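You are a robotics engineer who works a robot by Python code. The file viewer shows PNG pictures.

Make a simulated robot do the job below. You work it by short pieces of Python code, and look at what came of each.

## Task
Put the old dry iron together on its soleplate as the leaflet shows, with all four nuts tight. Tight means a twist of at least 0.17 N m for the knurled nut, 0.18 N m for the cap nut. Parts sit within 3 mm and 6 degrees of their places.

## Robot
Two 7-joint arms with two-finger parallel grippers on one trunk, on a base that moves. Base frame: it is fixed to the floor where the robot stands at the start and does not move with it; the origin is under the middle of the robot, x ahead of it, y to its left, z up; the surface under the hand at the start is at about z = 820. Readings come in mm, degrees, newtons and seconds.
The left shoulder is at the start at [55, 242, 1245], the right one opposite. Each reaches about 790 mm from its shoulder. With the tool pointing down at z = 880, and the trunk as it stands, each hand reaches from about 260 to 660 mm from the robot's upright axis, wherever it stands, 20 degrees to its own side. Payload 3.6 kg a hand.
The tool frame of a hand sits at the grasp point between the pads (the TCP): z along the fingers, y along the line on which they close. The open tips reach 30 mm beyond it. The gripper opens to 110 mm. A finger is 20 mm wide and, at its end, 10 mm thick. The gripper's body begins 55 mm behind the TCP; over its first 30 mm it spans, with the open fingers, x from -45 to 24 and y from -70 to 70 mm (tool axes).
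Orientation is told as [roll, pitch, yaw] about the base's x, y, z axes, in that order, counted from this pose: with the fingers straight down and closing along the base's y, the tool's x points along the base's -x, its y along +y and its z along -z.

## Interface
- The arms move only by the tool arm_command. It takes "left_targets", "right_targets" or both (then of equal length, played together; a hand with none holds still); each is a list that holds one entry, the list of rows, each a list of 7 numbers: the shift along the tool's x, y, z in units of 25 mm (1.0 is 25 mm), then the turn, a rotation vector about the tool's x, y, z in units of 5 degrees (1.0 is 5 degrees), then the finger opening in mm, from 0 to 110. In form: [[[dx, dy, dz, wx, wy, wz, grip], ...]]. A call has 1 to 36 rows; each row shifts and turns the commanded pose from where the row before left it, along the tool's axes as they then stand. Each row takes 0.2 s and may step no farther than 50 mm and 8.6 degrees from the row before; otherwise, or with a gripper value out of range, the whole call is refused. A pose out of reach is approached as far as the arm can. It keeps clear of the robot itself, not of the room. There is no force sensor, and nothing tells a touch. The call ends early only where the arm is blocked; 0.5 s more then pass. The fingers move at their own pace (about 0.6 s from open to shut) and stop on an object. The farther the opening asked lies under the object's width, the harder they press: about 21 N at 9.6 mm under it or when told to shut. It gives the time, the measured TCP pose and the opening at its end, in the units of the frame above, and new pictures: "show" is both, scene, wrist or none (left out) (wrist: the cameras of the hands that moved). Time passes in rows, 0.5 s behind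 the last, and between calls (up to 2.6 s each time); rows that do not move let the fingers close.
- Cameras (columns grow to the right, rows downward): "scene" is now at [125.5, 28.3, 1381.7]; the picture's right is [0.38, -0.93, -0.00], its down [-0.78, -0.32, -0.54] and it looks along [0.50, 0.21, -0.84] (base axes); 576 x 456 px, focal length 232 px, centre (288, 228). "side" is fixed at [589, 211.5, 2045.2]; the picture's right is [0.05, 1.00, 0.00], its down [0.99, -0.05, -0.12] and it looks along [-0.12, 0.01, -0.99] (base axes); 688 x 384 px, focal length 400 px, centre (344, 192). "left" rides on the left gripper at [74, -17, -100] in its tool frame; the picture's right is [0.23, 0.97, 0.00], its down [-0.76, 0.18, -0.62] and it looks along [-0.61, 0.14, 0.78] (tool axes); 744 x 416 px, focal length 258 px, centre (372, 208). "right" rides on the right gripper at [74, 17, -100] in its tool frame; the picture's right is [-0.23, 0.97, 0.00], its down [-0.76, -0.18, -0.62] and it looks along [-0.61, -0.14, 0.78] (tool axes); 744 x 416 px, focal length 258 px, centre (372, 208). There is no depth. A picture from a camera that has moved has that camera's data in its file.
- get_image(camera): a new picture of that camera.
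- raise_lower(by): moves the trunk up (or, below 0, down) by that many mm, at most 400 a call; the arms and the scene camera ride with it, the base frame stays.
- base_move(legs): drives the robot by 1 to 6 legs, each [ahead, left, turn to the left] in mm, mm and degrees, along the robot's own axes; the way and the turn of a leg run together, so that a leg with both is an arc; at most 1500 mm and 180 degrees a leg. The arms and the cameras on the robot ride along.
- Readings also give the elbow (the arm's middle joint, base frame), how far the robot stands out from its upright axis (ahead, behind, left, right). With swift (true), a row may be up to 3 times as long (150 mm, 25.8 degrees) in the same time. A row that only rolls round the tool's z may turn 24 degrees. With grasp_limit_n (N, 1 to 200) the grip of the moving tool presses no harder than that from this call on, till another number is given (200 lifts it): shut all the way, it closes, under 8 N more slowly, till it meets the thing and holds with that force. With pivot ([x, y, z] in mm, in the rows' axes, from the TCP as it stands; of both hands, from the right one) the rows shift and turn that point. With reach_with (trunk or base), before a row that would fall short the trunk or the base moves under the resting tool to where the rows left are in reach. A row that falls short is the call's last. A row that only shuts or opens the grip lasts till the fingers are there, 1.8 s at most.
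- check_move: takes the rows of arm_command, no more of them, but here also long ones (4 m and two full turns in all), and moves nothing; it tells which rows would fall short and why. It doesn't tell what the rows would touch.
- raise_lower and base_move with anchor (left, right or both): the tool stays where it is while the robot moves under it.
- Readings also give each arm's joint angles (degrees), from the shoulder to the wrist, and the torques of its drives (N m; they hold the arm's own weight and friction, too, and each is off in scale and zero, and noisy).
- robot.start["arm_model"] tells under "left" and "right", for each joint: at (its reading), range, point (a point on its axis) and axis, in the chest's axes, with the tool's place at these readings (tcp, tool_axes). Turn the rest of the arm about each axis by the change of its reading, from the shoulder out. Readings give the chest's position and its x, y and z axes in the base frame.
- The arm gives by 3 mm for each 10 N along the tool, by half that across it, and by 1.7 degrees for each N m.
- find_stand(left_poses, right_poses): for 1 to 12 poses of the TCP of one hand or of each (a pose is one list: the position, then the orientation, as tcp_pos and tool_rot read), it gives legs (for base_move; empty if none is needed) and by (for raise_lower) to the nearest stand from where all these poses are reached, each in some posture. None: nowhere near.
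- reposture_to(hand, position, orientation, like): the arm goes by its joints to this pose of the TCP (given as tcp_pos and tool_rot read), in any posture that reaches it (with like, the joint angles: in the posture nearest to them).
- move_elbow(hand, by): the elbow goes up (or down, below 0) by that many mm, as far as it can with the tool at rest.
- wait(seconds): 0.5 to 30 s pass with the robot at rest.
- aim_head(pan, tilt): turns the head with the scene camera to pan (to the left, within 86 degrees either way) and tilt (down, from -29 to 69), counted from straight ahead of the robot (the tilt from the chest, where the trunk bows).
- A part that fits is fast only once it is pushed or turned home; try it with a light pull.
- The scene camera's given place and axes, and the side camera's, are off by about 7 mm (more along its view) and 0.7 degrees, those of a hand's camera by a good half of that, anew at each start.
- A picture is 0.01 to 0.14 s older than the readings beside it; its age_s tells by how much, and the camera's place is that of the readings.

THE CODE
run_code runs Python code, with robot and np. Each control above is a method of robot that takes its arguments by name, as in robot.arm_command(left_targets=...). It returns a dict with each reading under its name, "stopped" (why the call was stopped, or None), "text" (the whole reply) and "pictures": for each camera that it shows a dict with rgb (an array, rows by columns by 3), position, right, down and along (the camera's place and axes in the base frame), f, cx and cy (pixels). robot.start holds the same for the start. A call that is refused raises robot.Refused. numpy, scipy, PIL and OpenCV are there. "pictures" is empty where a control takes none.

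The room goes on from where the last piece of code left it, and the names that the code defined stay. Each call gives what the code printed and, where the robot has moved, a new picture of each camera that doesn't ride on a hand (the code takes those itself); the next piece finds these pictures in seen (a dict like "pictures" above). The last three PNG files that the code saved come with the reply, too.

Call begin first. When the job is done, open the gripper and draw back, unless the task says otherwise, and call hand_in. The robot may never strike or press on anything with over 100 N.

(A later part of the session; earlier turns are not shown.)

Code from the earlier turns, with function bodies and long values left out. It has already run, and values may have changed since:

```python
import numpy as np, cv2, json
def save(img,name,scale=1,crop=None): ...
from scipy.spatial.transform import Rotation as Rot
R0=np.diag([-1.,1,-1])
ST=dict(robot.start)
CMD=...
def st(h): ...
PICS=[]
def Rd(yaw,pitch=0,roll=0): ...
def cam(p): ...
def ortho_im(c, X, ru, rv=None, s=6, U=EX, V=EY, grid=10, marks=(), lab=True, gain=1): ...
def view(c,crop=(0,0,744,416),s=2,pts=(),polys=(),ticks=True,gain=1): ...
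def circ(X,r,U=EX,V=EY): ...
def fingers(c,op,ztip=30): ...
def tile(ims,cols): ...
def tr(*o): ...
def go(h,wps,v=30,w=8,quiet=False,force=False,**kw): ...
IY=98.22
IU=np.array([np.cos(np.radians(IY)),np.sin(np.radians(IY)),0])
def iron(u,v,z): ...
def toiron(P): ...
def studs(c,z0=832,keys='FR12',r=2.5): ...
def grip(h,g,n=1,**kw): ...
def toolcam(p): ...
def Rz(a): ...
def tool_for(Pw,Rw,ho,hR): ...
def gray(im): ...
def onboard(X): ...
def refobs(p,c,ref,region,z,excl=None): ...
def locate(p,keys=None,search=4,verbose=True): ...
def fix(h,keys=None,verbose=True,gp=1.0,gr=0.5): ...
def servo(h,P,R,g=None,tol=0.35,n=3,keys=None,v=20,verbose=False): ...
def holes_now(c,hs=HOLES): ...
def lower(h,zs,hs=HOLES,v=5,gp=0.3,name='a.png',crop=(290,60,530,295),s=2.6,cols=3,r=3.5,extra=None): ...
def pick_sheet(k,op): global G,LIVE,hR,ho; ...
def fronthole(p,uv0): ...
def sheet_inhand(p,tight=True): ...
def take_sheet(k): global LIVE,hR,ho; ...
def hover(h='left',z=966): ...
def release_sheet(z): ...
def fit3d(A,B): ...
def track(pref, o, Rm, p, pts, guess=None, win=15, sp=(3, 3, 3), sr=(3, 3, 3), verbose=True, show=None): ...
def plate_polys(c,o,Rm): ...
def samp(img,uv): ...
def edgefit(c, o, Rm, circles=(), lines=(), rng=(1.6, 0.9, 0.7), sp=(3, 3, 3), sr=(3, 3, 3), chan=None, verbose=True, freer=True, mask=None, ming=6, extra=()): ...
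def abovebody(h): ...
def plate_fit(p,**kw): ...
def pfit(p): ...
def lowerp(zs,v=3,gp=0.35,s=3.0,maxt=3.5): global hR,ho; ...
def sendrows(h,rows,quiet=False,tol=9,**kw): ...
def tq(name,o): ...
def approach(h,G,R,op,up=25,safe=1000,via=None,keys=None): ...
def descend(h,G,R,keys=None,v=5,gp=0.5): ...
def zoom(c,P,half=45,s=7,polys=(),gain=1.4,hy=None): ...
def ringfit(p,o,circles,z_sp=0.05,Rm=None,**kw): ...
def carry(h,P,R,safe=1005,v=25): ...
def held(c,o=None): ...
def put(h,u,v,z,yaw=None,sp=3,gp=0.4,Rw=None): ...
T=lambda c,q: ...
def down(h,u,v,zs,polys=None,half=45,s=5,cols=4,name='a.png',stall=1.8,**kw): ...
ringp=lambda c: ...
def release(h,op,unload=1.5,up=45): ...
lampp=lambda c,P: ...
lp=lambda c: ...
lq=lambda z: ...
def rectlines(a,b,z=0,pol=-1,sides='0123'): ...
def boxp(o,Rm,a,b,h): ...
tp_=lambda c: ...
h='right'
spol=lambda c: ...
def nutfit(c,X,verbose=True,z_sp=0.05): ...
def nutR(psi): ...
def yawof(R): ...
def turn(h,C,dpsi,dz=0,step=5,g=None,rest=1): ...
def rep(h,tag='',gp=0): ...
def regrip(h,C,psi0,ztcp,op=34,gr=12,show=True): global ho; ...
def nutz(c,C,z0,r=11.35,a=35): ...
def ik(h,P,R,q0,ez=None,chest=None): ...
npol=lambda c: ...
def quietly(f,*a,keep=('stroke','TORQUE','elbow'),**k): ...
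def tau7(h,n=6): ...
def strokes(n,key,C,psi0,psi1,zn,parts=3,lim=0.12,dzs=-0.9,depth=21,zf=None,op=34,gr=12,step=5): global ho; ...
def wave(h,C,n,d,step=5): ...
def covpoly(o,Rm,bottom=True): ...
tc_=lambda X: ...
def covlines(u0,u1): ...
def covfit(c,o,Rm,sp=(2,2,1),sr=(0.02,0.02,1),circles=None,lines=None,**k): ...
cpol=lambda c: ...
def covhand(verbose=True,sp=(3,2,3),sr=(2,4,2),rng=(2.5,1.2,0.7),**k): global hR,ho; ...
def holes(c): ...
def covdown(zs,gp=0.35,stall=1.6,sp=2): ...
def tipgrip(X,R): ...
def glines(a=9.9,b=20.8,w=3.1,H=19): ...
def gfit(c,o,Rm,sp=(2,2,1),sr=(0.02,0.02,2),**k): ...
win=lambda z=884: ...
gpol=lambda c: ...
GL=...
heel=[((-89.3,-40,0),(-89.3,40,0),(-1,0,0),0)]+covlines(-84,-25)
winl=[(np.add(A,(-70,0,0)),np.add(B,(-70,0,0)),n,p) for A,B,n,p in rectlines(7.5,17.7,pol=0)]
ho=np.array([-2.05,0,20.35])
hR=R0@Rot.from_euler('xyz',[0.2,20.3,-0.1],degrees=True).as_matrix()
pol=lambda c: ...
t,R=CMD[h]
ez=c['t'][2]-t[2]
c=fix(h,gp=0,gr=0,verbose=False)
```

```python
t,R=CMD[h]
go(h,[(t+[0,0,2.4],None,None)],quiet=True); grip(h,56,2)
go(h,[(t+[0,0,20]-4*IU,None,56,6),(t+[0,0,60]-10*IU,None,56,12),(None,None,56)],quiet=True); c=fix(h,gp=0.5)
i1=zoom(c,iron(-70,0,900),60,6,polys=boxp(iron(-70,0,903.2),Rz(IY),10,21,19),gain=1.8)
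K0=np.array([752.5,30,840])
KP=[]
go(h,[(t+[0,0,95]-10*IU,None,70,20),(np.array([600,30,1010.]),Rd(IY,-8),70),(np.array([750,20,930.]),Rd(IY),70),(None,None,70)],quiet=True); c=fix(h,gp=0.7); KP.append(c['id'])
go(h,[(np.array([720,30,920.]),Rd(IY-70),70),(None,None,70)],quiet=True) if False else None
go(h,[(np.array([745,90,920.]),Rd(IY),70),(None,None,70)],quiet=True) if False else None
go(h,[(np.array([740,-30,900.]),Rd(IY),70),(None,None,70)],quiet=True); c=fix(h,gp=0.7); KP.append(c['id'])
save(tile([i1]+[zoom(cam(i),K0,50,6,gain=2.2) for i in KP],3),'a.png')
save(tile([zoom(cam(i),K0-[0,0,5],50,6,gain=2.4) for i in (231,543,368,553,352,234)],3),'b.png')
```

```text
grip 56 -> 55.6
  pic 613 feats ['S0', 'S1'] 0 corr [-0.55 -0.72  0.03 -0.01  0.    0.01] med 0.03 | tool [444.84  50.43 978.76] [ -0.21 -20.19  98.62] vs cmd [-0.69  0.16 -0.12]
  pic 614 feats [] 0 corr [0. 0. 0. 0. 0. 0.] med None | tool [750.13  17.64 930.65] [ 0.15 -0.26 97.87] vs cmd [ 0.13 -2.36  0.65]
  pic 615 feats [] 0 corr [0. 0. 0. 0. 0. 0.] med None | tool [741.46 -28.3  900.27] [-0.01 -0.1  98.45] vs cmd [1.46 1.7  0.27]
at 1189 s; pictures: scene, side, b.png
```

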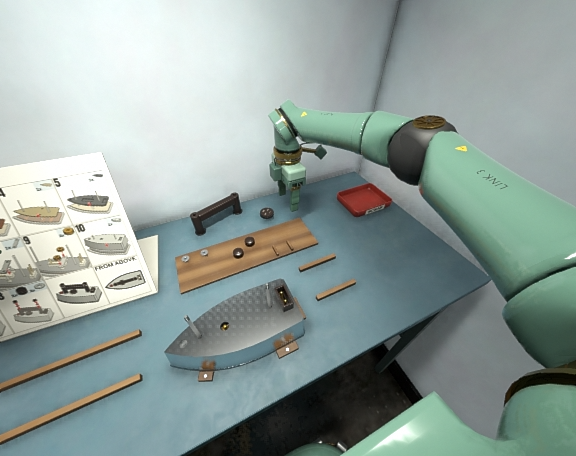

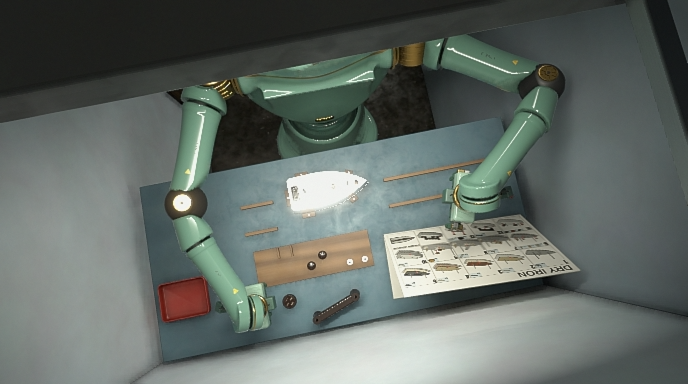

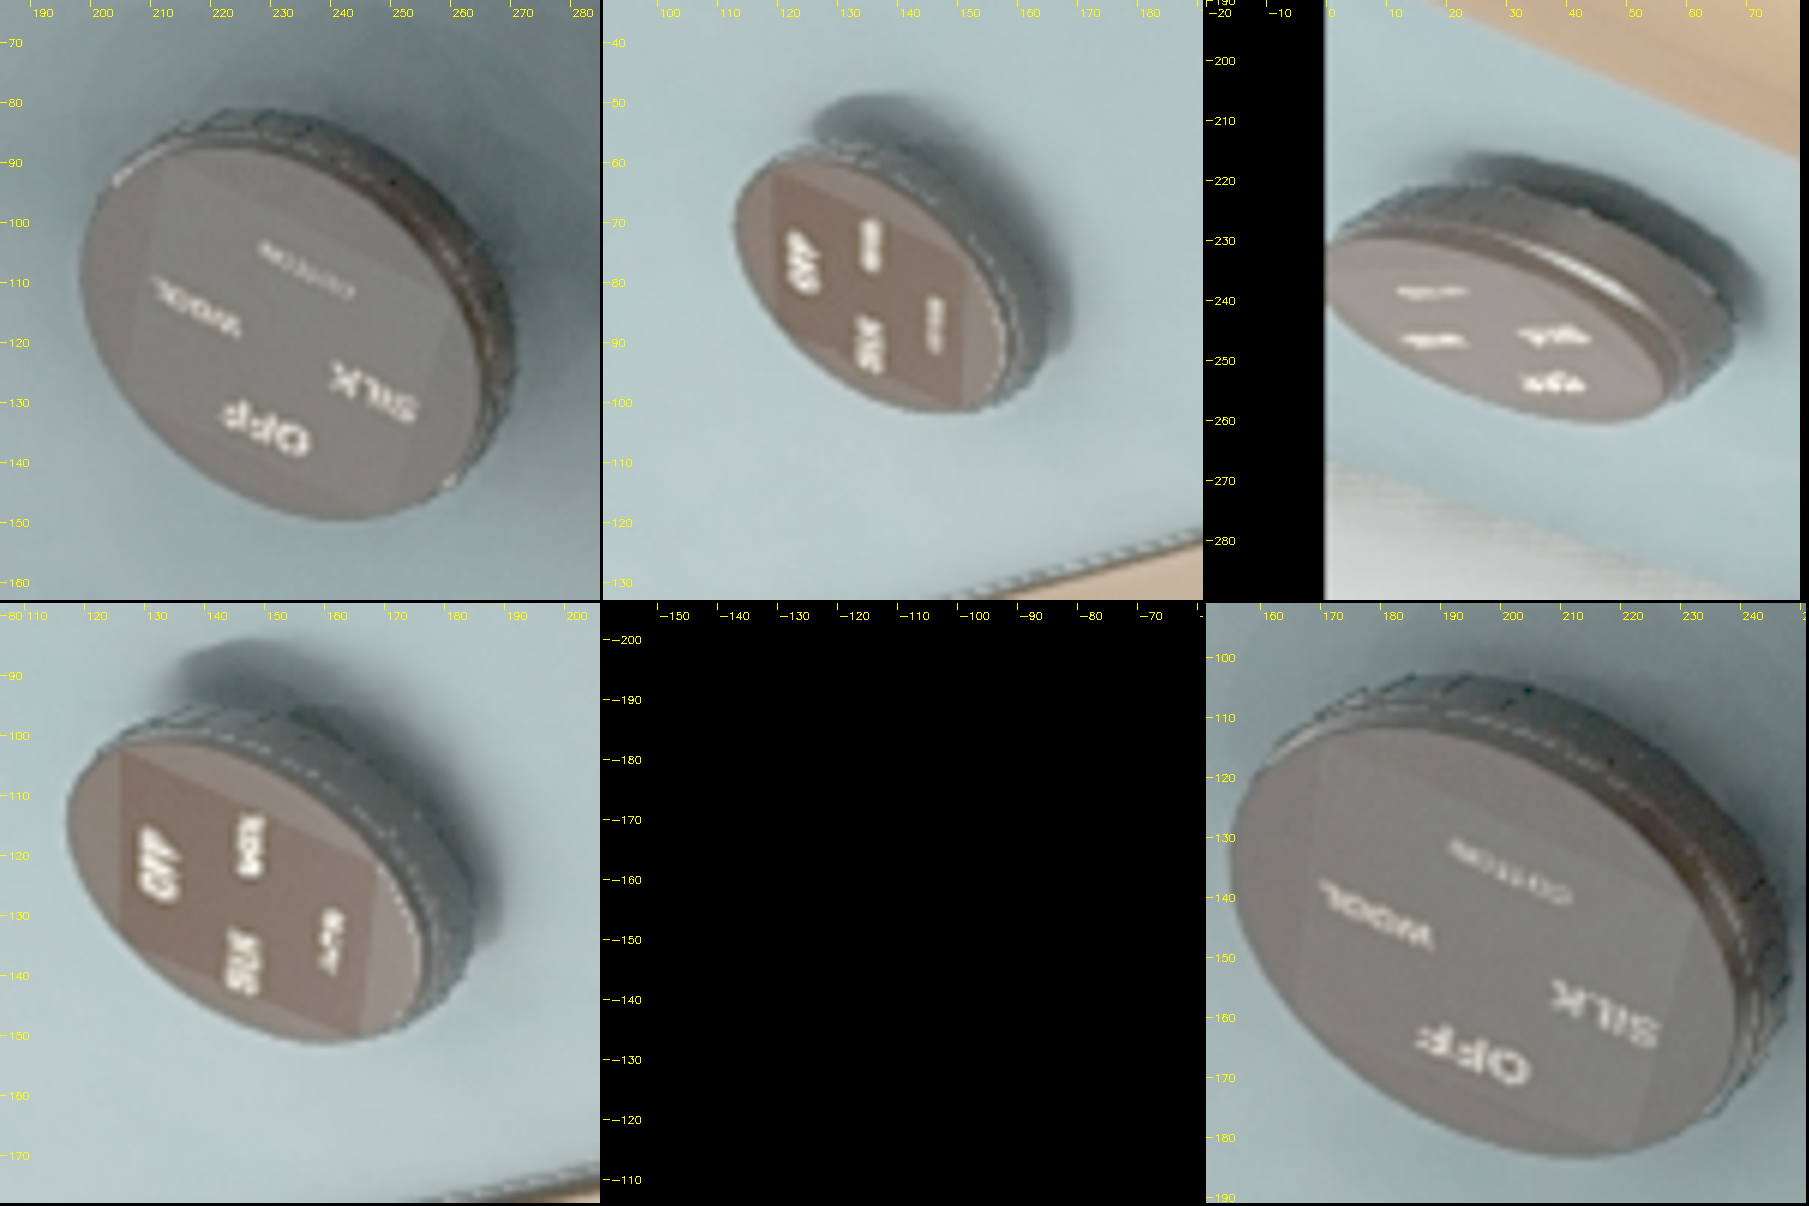

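```python
kO=tr((231,229.3,134.5),(543,124.3,76.7),(553,132.5,121.5),(234,195.7,166.3),(368,37.7,253.8))
kC=tr((231,236,108),(543,146.3,87),(553,161,134),(234,201.7,135.5),(368,17.5,238.5))
d=kO-kC; print('OFF direction',np.degrees(np.arctan2(d[1],d[0])))
Kc=(kO+kC)/2
print([(p['id'],p['name']) for p in PICS if p.get('name')])
ims=[ortho_im(cam(i),Kc,28,s=10,grid=10,gain=2) for i in (231,553,614)]
save(tile(ims,3),'a.png')
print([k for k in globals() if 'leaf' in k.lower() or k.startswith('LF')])
import os; print(sorted(os.listdir('.'))[:80])
```

```text
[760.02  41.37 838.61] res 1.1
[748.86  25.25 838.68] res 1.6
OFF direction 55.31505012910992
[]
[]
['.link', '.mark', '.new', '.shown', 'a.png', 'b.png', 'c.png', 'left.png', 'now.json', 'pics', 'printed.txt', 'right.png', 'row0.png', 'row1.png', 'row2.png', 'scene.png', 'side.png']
at 1189 s; pictures: a.png
```

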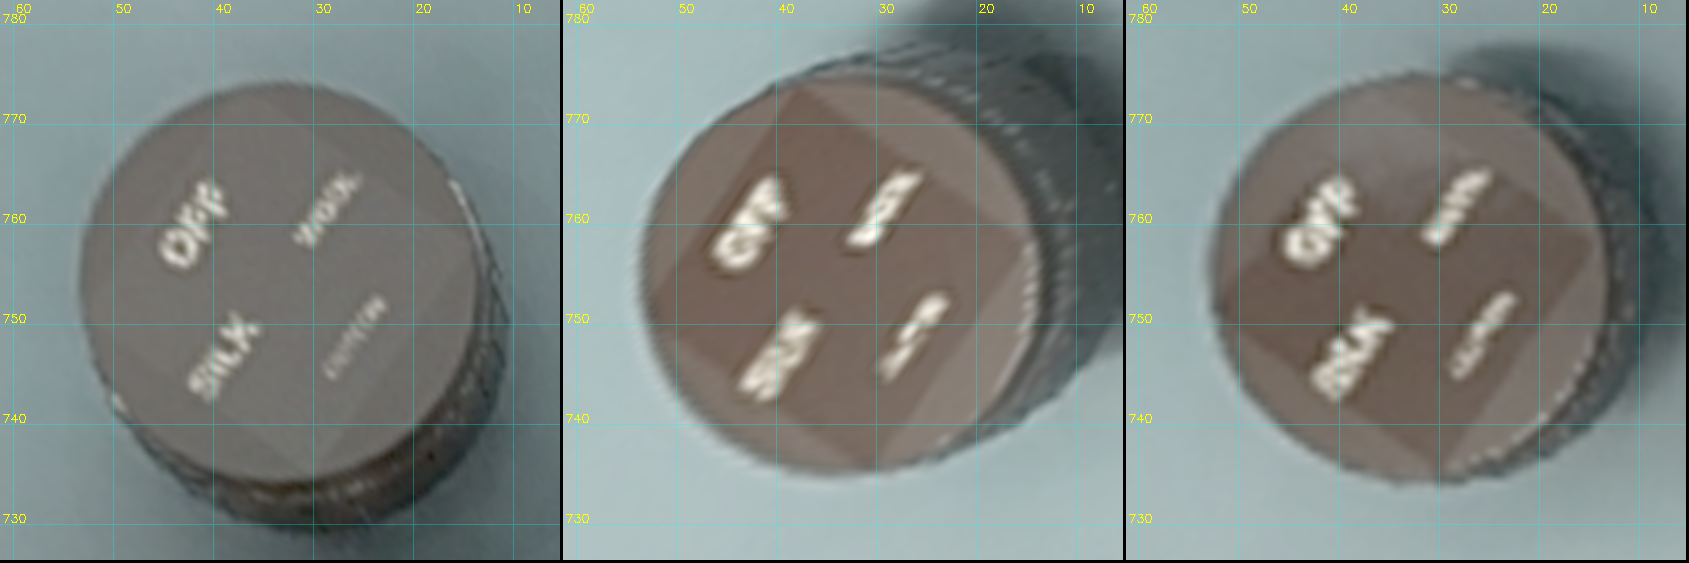

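View /workdir/runs/start0/row2.png

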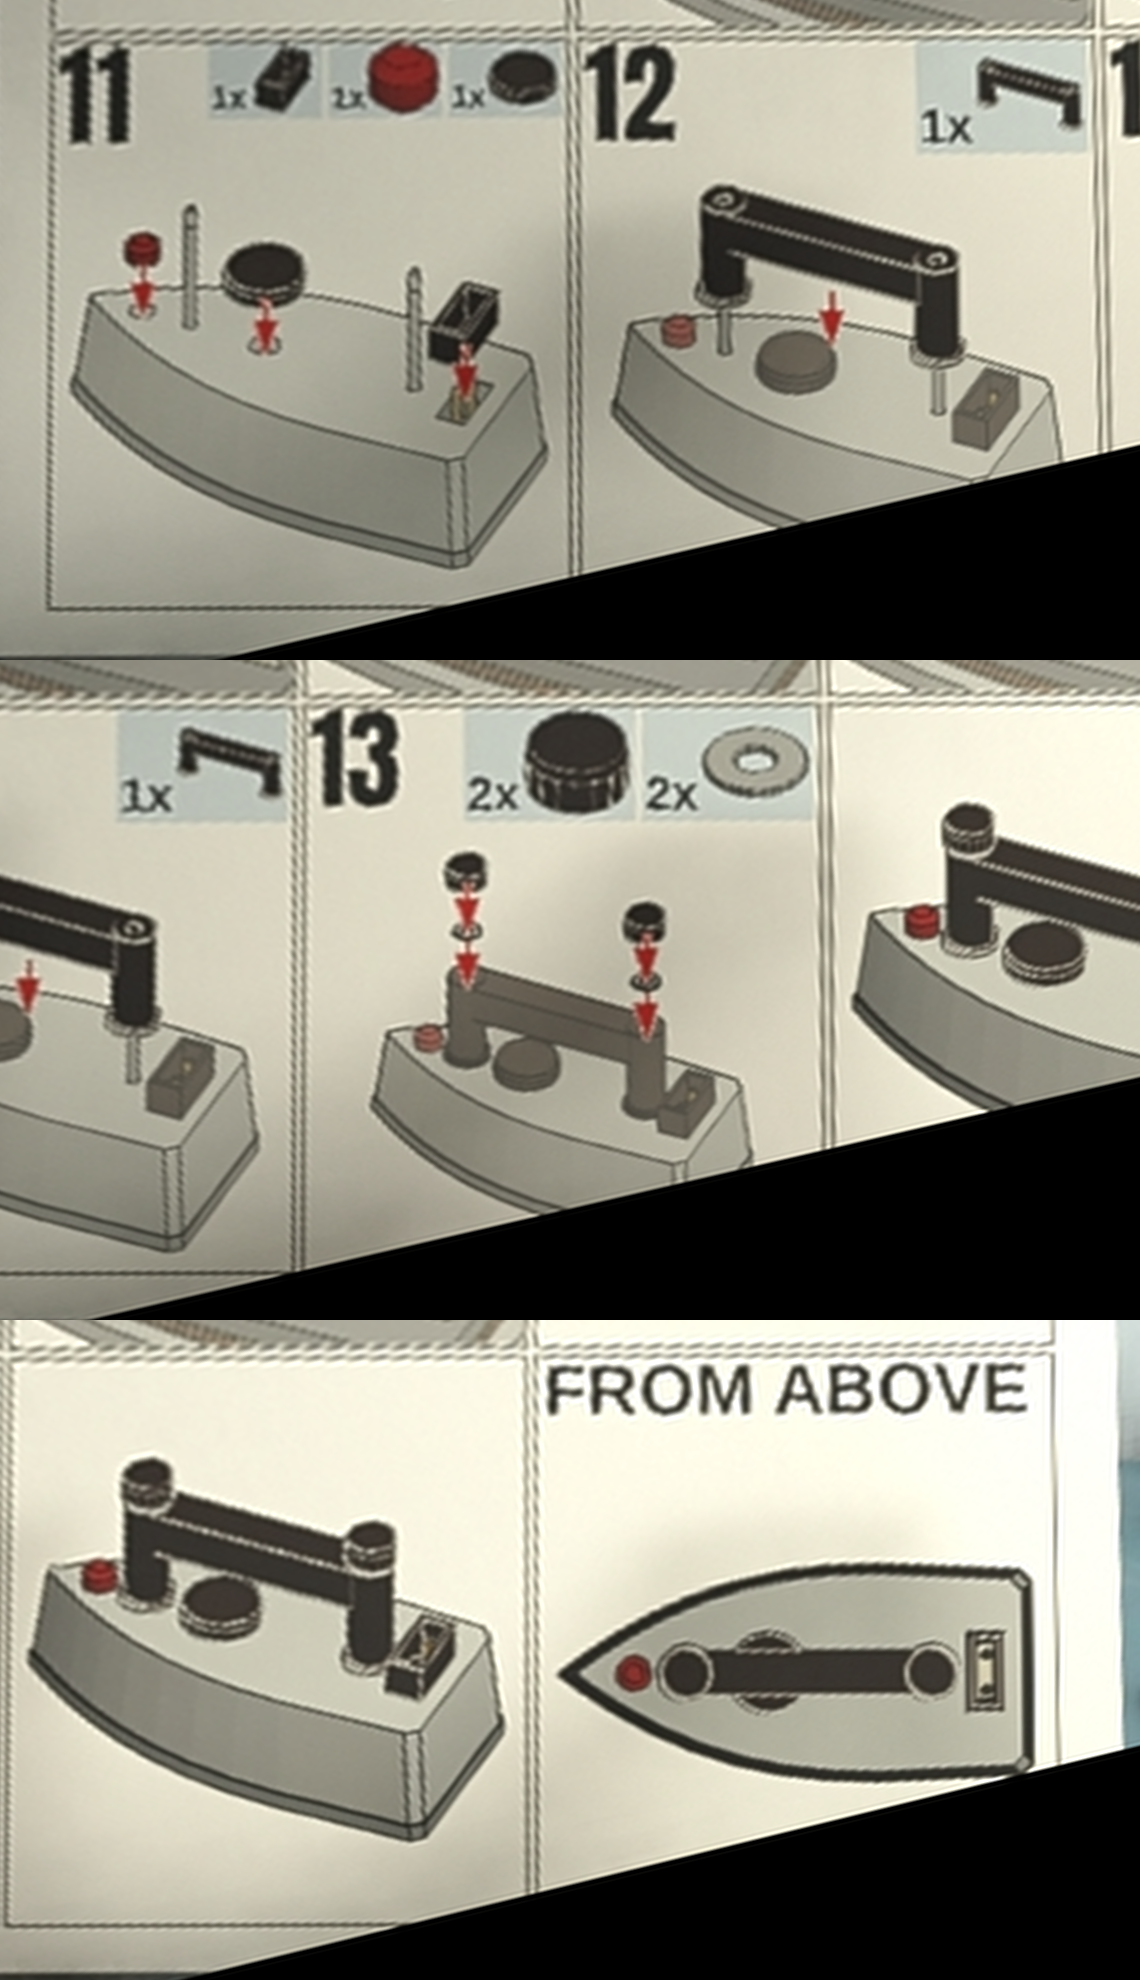

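```python
def discfit(c,X,r,sp=(2,2,0.05),arcs=((-75,75,1),),rng=(1.6,0.9,0.6),**k):
    return edgefit(c,X,c['R']@R0 if abs(c['R'][2,2])>0.999 else Rz(yawof(c['R'])),circles=[((0,0,0),r,p,a,b) for a,b,p in arcs],sp=sp,sr=(0.001,)*3,rng=rng,ming=3,**k)[0]
Kc[2]=838.6; G=Kc+[0,0,22]; R=Rd(115)
go(h,[(G+[0,0,45],R,58,15),(G+[0,0,22],R,58,8),(None,None,58)],quiet=True); c=fix(h,gp=0.8,gr=0.6)
o=discfit(c,Kc,19.9,arcs=((-100,100,1),)); CMD[h][0]=CMD[h][0]-0.7*(o-Kc)*[1,1,0]
go(h,[(G,R,56,5),(None,None,56)],quiet=True); c=fix(h,gp=0,gr=0)
o=discfit(c,o,19.9,arcs=((-80,80,1),)); ho=c['R'].T@(o-c['t']); hR=c['R'].T@Rz(115); print(ho)
kpol=lambda c:[circ(T(c,(0,0,0)),19.9),circ(T(c,(0,0,-10)),21),(circ(T(c,(0,0,-17.6)),7),(255,255,0))]
i1=zoom(c,o,65,4.8,polys=kpol(c)+fingers(c,56),gain=2)
grip(h,30,2); c2=fix(h,gp=0,gr=0)
t,R=CMD[h]
go(h,[(t+[0,0,8],None,None,4),(t+[0,0,35],None,None,10),(None,None,None)],quiet=True); c3=fix(h,gp=0.5)
ho[1]=0
for cc in (c2,c3):
    o2=discfit(cc,T(cc,(0,0,0)),19.9,arcs=((-55,55,1),)); print(cc['R'].T@(o2-cc['t']))
save(tile([i1,zoom(c2,o,65,4.8,polys=kpol(c2),gain=2),zoom(c3,T(c3,(0,0,0)),65,4.8,polys=kpol(c3),gain=2)],3),'a.png')
```

```text
pic 616 feats [] 0 corr [0. 0. 0. 0. 0. 0.] med None | tool [753.    33.1  881.27] [ -0.21   0.19 114.8 ] vs cmd [-1.44 -0.21 -1.33]
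   edgefit o [754.41  33.86 838.6 ] rpy [ -0.21   0.19 114.8 ] dr [0.43] n 20 / 20 med 0.087
  pic 617 feats [] 0 corr [0. 0. 0. 0. 0. 0.] med None | tool [754.34  34.1  860.55] [ -0.21   0.13 114.79] vs cmd [-0.1   0.79 -0.05]
   edgefit o [753.99  33.39 838.6 ] rpy [ -0.21   0.13 114.79] dr [0.17] n 20 / 20 med 0.054
[ 0.45  0.69 21.95]
   grip 30 -> 40.9
  pic 618 feats [] 0 corr [0. 0. 0. 0. 0. 0.] med None | tool [755.54  33.94 860.06] [  0.26  -0.14 114.75] vs cmd [ 1.1   0.64 -0.54]
  pic 619 feats ['S1'] 0 corr [ 0.14 -0.08 -0.35 -0.   -0.01  0.  ] med 0.01 | tool [755.58  32.82 895.14] [  0.34  -0.13 114.8 ] vs cmd [ 1.14 -0.49 -0.46]
   edgefit o [755.58  34.02 838.11] rpy [  0.26  -0.14 114.75] dr [0.15] n 20 / 20 med 0.129
[-0.   -0.17 21.95]
   edgefit o [755.59  32.9  873.19] rpy [  0.34  -0.13 114.8 ] dr [0.11] n 20 / 20 med 0.093
[-0.02 -0.18 21.95]
at 1195 s; pictures: scene, side, a.png
```

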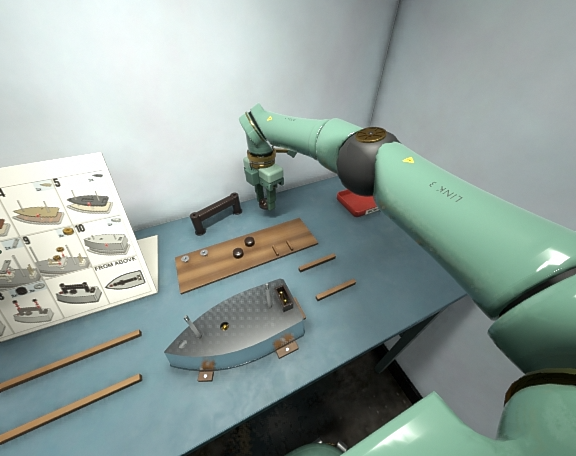

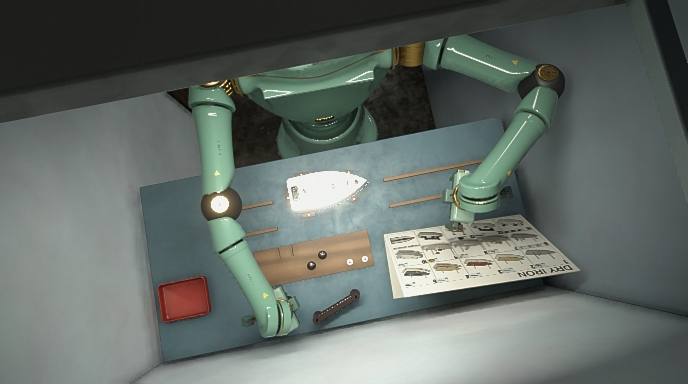

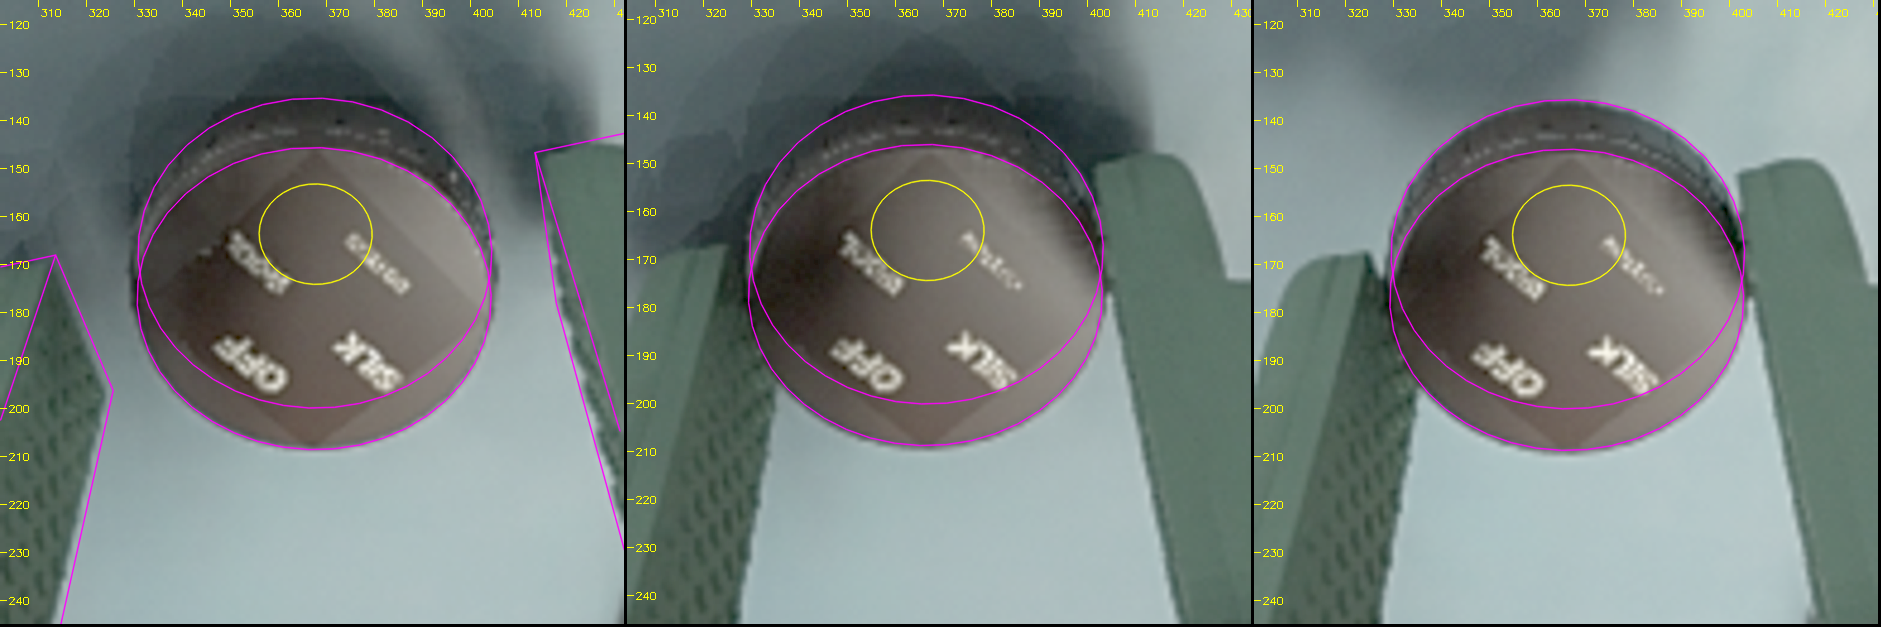

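```python
ho=np.array([0.15,-0.1,21.7]); hR=R0.copy()
P1,R1=tool_for(iron(42,0,960),Rz(158),ho,hR)
c=carry(h,P1,R1,safe=1005); st(h)
c=put(h,42,0,945,yaw=158,sp=8,gp=0.6); locate(PICS[-1])
cp=[(p,(0,255,0)) for p in covpoly(iron(0,0,884),Rz(IY),False)]
save(view(c,(100,0,650,280),3.4,polys=kpol(c)+cp+studs(c,884,'FR'),gain=1.5),'b.png')
save(tile([zoom(cam(i),iron(42,0,882),22,12,polys=cp+[circ(iron(42,0,880),2.5)],gain=1.5) for i in (592,590,c['id'])],3),'a.png')
```

```text
pic 620 feats ['S3'] 0 corr [ 0.58 -0.32 -0.17 -0.   -0.   -0.  ] med 0.02 | tool [426.32 179.55 980.88] [ -0.23   0.14 157.87] vs cmd [-0.35 -0.33 -0.82]
right t1200.2 pos [426.2 179.1 980.5] rot [ -0.2   0.1 157.9] open 40.9 | err [-0.12 -0.45 -0.38] [ 0.04 -0.02 -0.01] | q [ 112   16  -92  116 -114  104   97] 
  put 945 621 part at [ 41.75  -0.16 945.8 ] e [ 0.12 -0.27  0.8 ] open 40.9 tau [13.46  7.69 -1.08]
  pic 621 feats ['S3'] 0 corr [ 0.16 -0.79 -0.25 -0.01 -0.   -0.  ] med 0.02 | tool [426.79 179.61 967.5 ] [ -0.19   0.13 157.97] vs cmd [ 0.12 -0.27  0.8 ]
at 1201 s; pictures: scene, side, b.png, a.png
```

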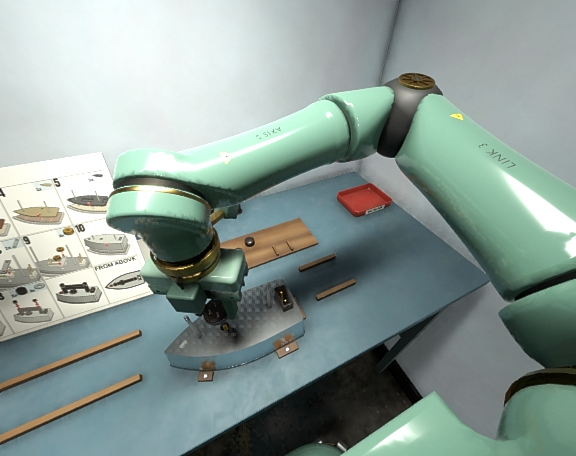

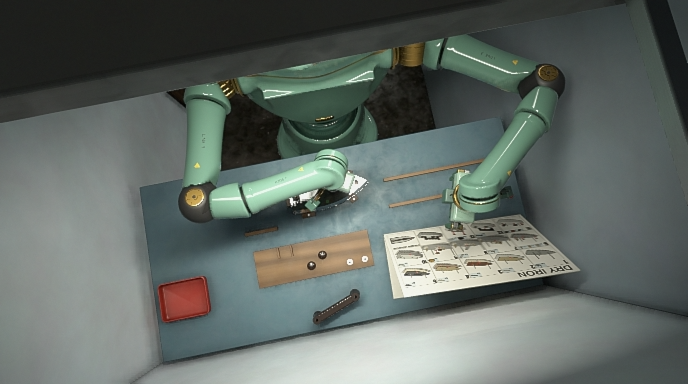

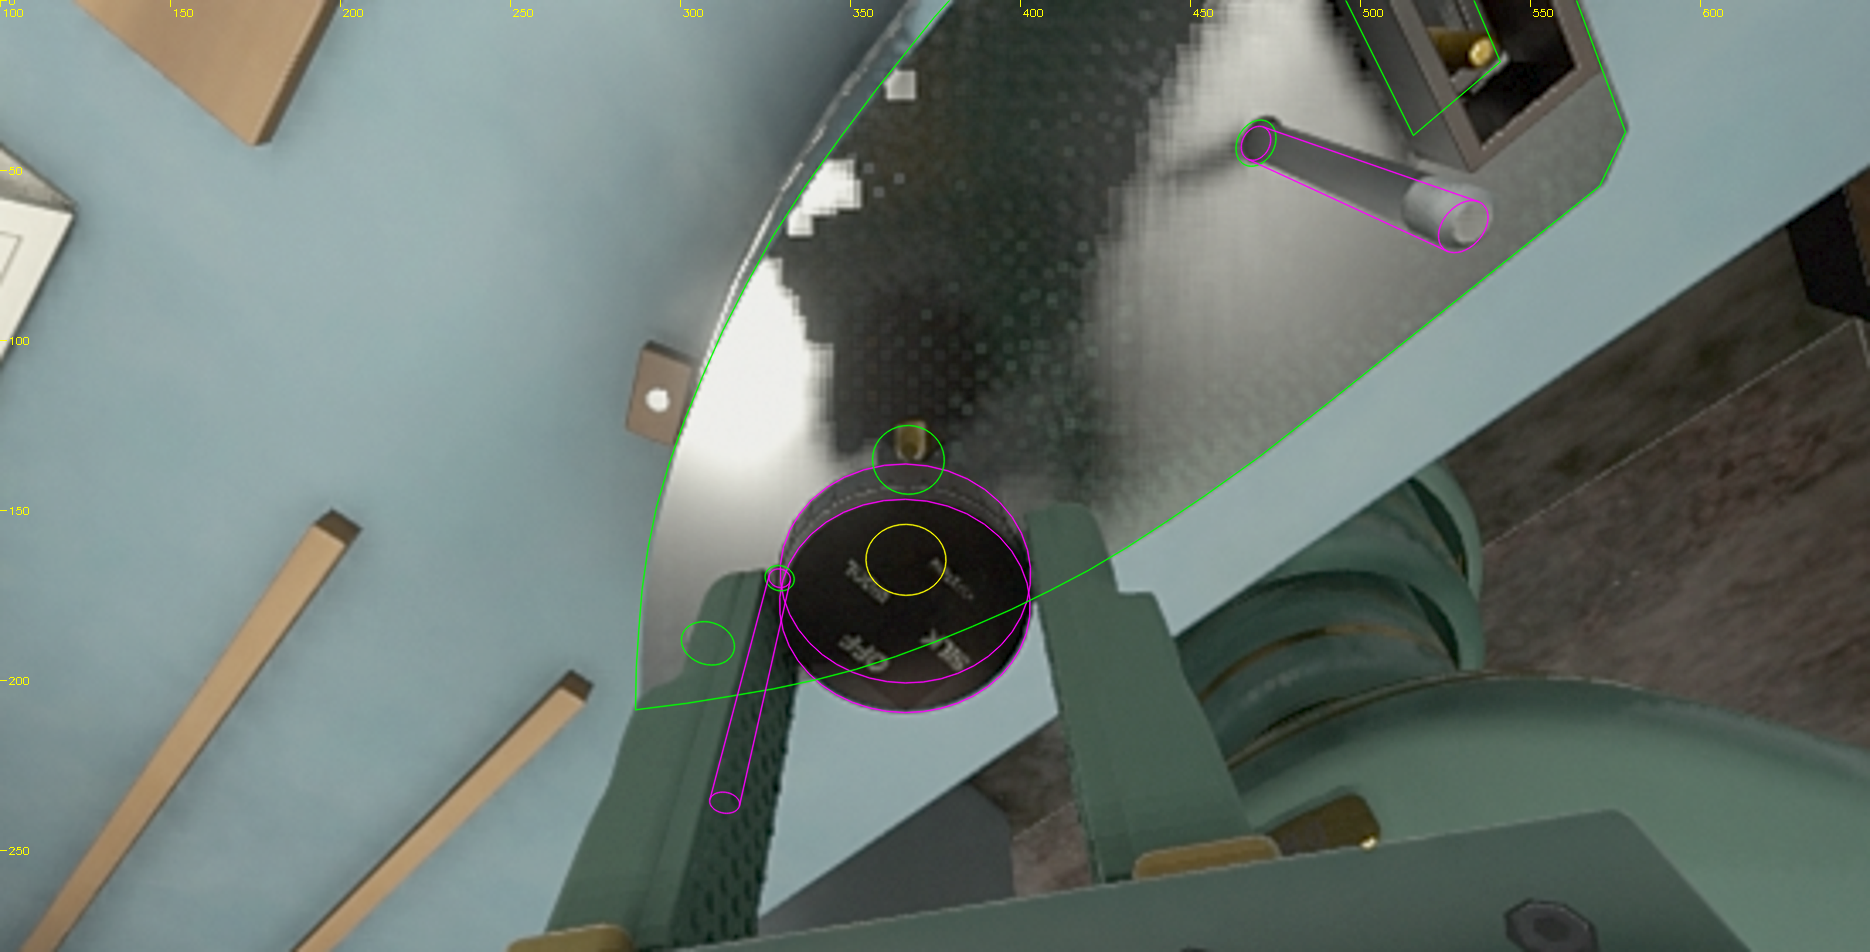

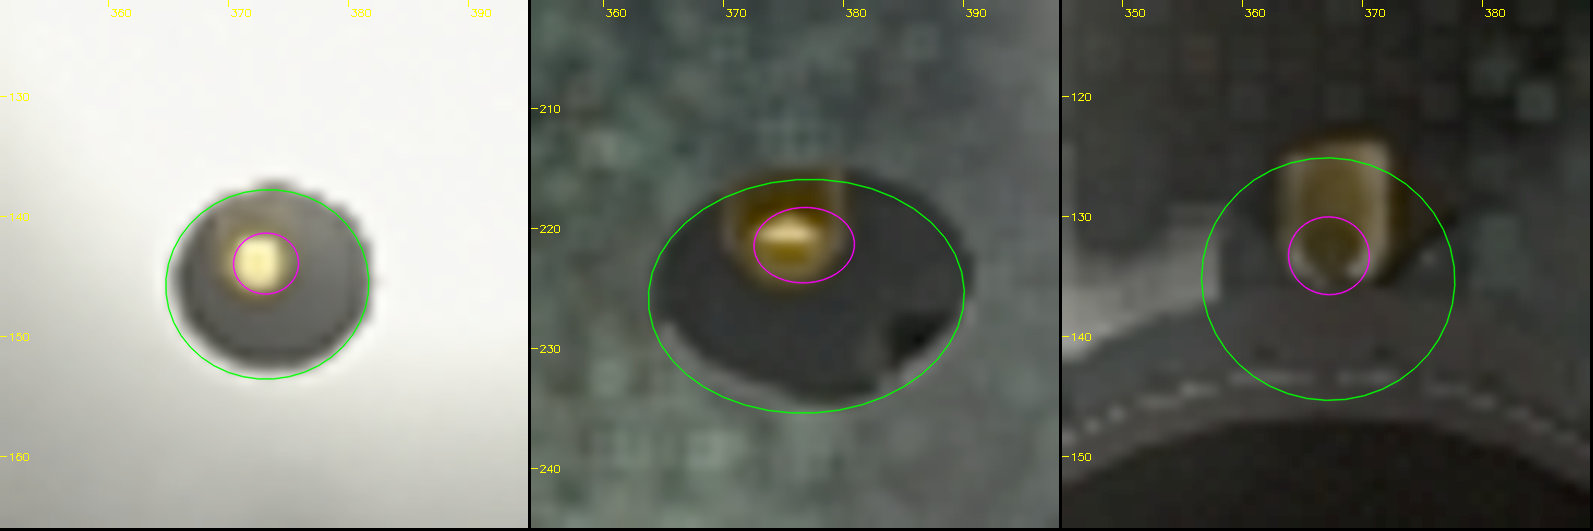

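```python
pol=lambda c: kpol(c)+cp
put(h,41.7,-0.2,922,yaw=158,sp=8,gp=0.5)
c=down(h,41.7,-0.2,[910,905,902.8,901,899.3,897.6,896,894.5,893],pol,half=90,s=2.6,cols=4,gp=0.3,yaw=158,stall=1.5)
```

```text
put 922 622 part at [ 41.08  -0.8  923.11] e [ 0.61 -0.58  1.1 ] open 40.9 tau [14.17  7.98 -0.44]
  put 910 623 part at [ 42.34   0.23 908.8 ] e [-0.52  0.73 -1.2 ] open 40.9 tau [13.6   7.92 -0.53]
  put 905 624 part at [ 41.62   0.42 905.88] e [-0.63 -0.02  0.88] open 40.9 tau [13.51  7.79 -0.33]
  put 902.8 625 part at [ 41.24   0.1  903.52] e [-0.26 -0.55  0.72] open 40.9 tau [14.12  7.5  -0.18]
  put 901 626 part at [ 41.54   0.13 903.45] e [-0.33 -0.26  2.45] open 40.9 tau [12.6   6.69 -0.48]
  STALL
at 1205 s; pictures: scene, side, a.png
```

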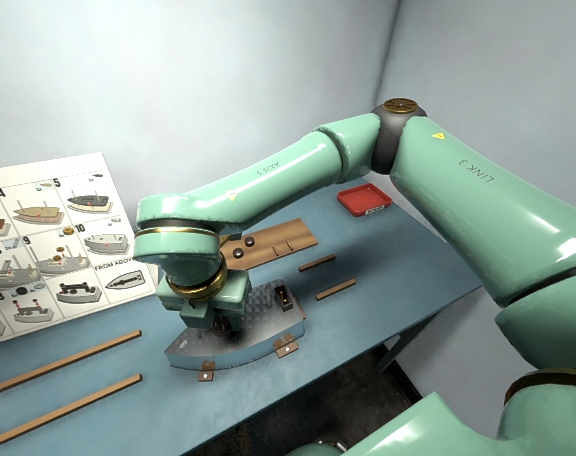

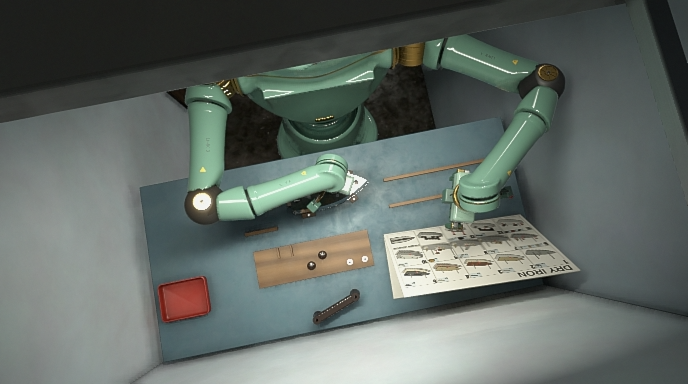

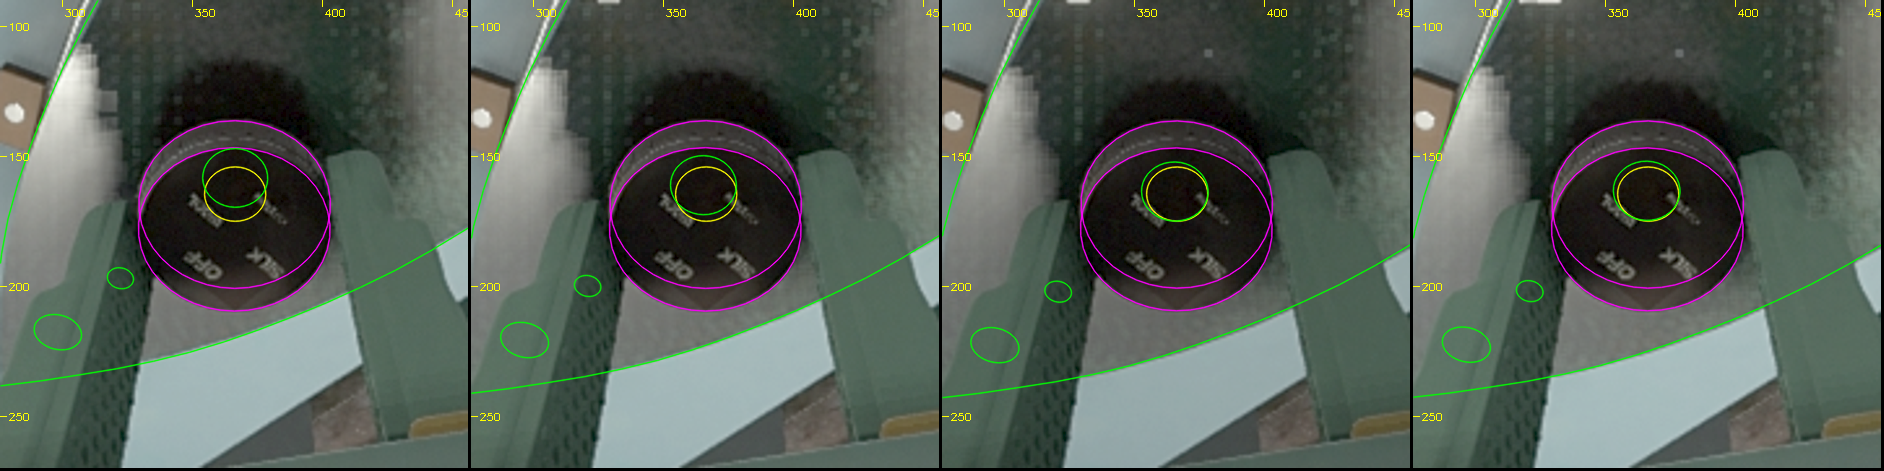

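```python
def slide(h,offs,pre=1.1,z0=None,drop=0.7):
    c=fix(h,gp=0,gr=0,verbose=False); t,R=CMD[h]; base=t.copy(); base[2]=c['t'][2]-pre; z0=held(c)[2]
    for o in offs:
        go(h,[(base+np.r_[o,0]*1.0,None,None,0.6),(None,None,None)],quiet=True); c=fix(h,gp=0,gr=0,verbose=False); print('  slide',np.round(o,2),held(c),'e',c['t']-CMD[h][0])
        if held(c)[2]<z0-drop: print('  DROPPED'); return True,c
    return False,c
ex=CMD[h][1][:2,0]; ey=CMD[h][1][:2,1]
ok,c=slide(h,[0*ex,0.7*ex,1.3*ex,0.9*ex+0.8*ey,0.9*ex-0.8*ey,-0.9*ey,-0.8*ex,0.9*ey])
save(view(c,(100,0,650,280),3.4,polys=kpol(c)+cp+studs(c,884,'FR'),gain=1.8),'b.png')
```

```text
slide [ 0. -0.] [ 41.62  -0.13 903.54] e [-0.07 -0.12  1.19]
  slide [ 0.65 -0.26] [ 41.63  -0.13 903.54] e [-0.72  0.15  1.19]
  slide [ 1.21 -0.49] [ 41.56  -0.89 901.65] e [-0.52  0.42 -0.69]
  DROPPED
at 1207 s; pictures: scene, side, b.png
```

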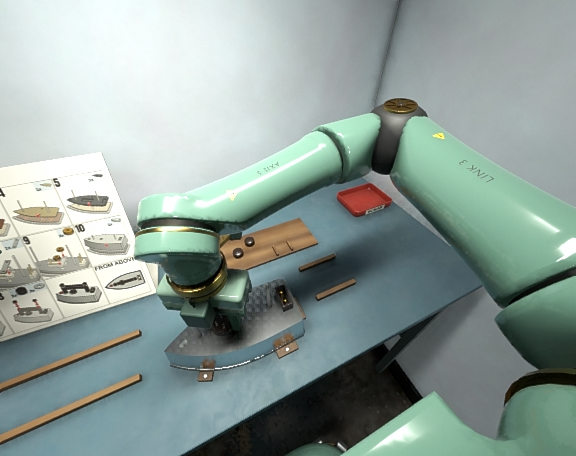

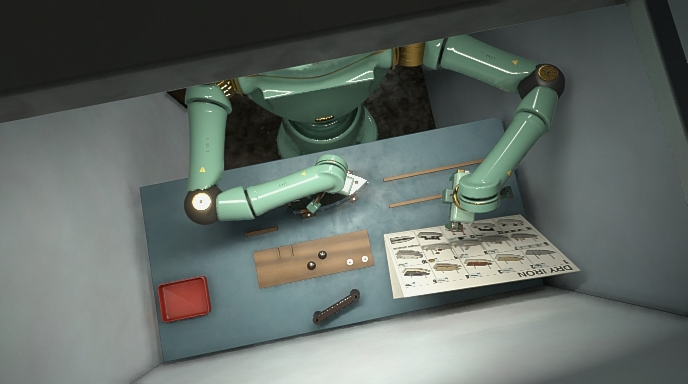

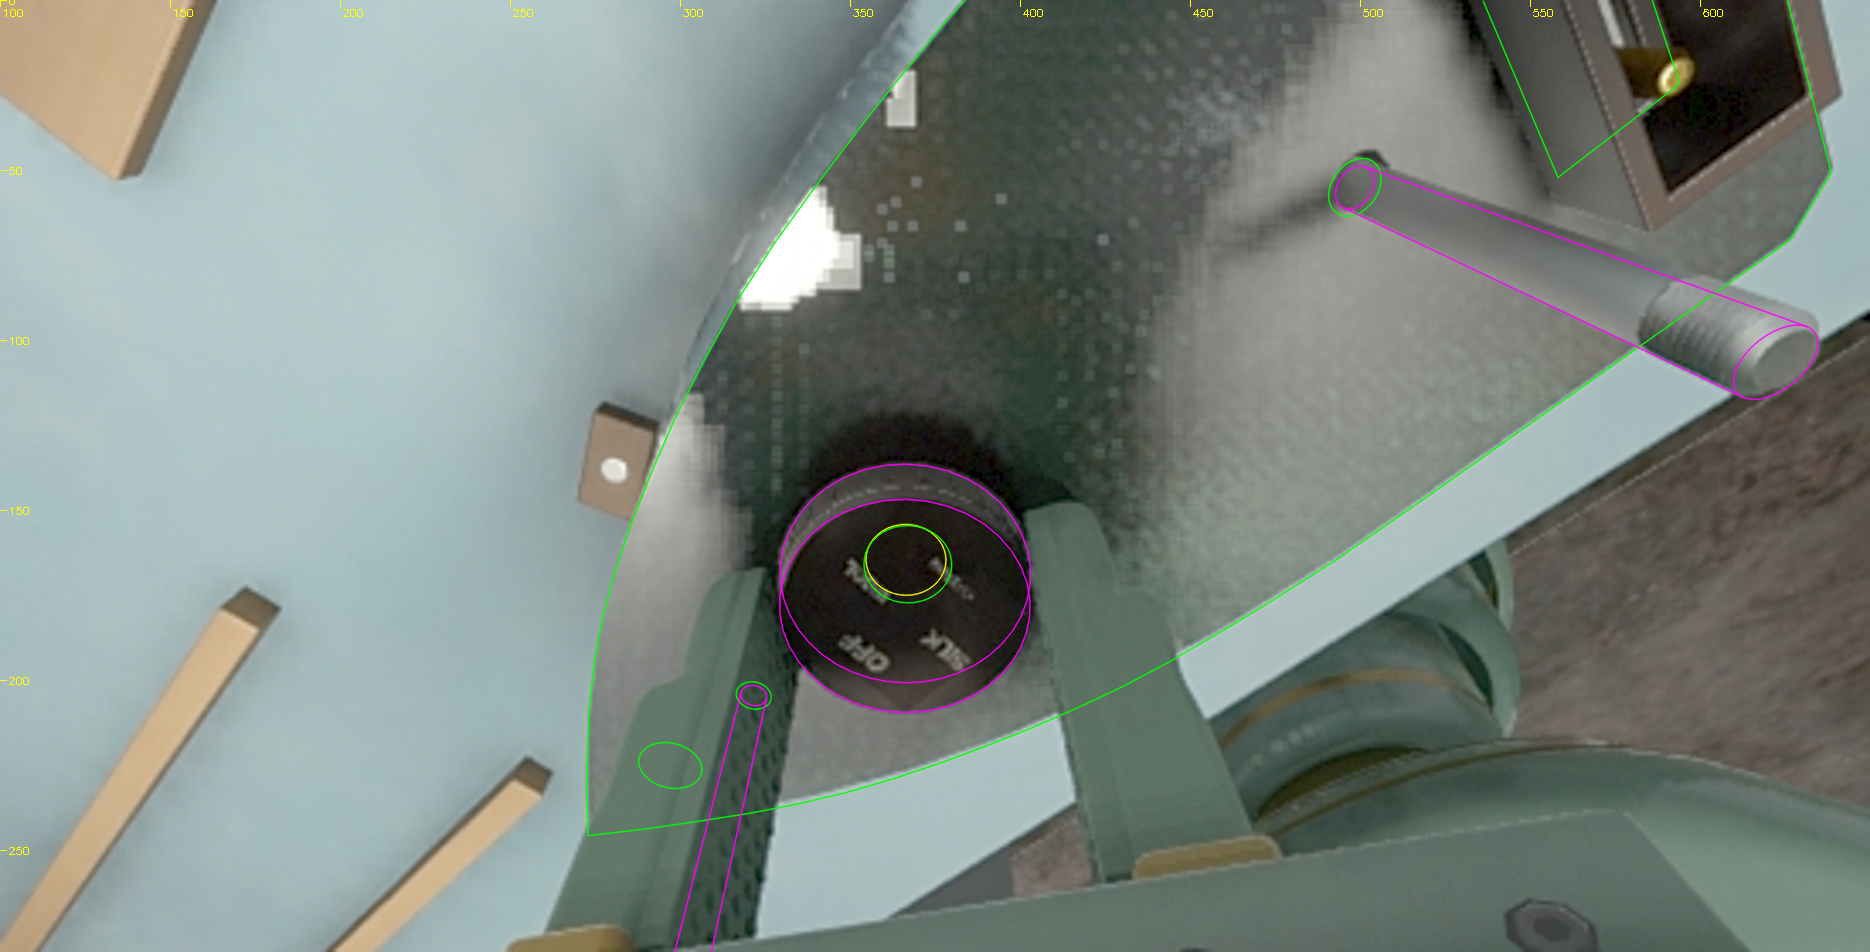

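```python
t,R=CMD[h]; CMD[h][0]=t+0.6*(c['t']-t)*[1,1,0]
c=down(h,41.6,-0.7,[900,898.5,897,895.5,894,892.5,891.5],pol,half=90,s=2.6,cols=4,gp=0.25,yaw=158,stall=2.2)
```

```text
put 900 631 part at [ 42.12  -0.9  899.52] e [ 0.1   0.5  -0.48] open 40.9 tau [13.33  7.86 -0.61]
  put 898.5 632 part at [ 42.08  -0.57 898.54] e [-0.25  0.43  0.03] open 40.9 tau [13.74  7.8  -0.38]
  put 897 633 part at [ 42.39  -0.49 895.85] e [-0.22  0.69 -1.15] open 40.9 tau [14.13  7.55 -0.26]
  put 895.5 634 part at [ 41.47   0.01 894.26] e [-0.51 -0.15 -1.24] open 40.9 tau [13.69  8.58 -0.01]
  put 894 635 part at [ 41.26  -0.34 894.24] e [-0.3  -0.28  0.24] open 40.9 tau [14.11  7.88 -0.14]
  put 892.5 636 part at [ 41.69  -0.1  893.48] e [-0.72 -0.07  0.98] open 40.9 tau [12.55  7.19 -0.22]
  put 891.5 637 part at [ 41.77  -0.14 893.35] e [-0.69  0.01  1.85] open 40.9 tau [12.27  6.45 -0.57]
at 1212 s; pictures: scene, side, a.png
```

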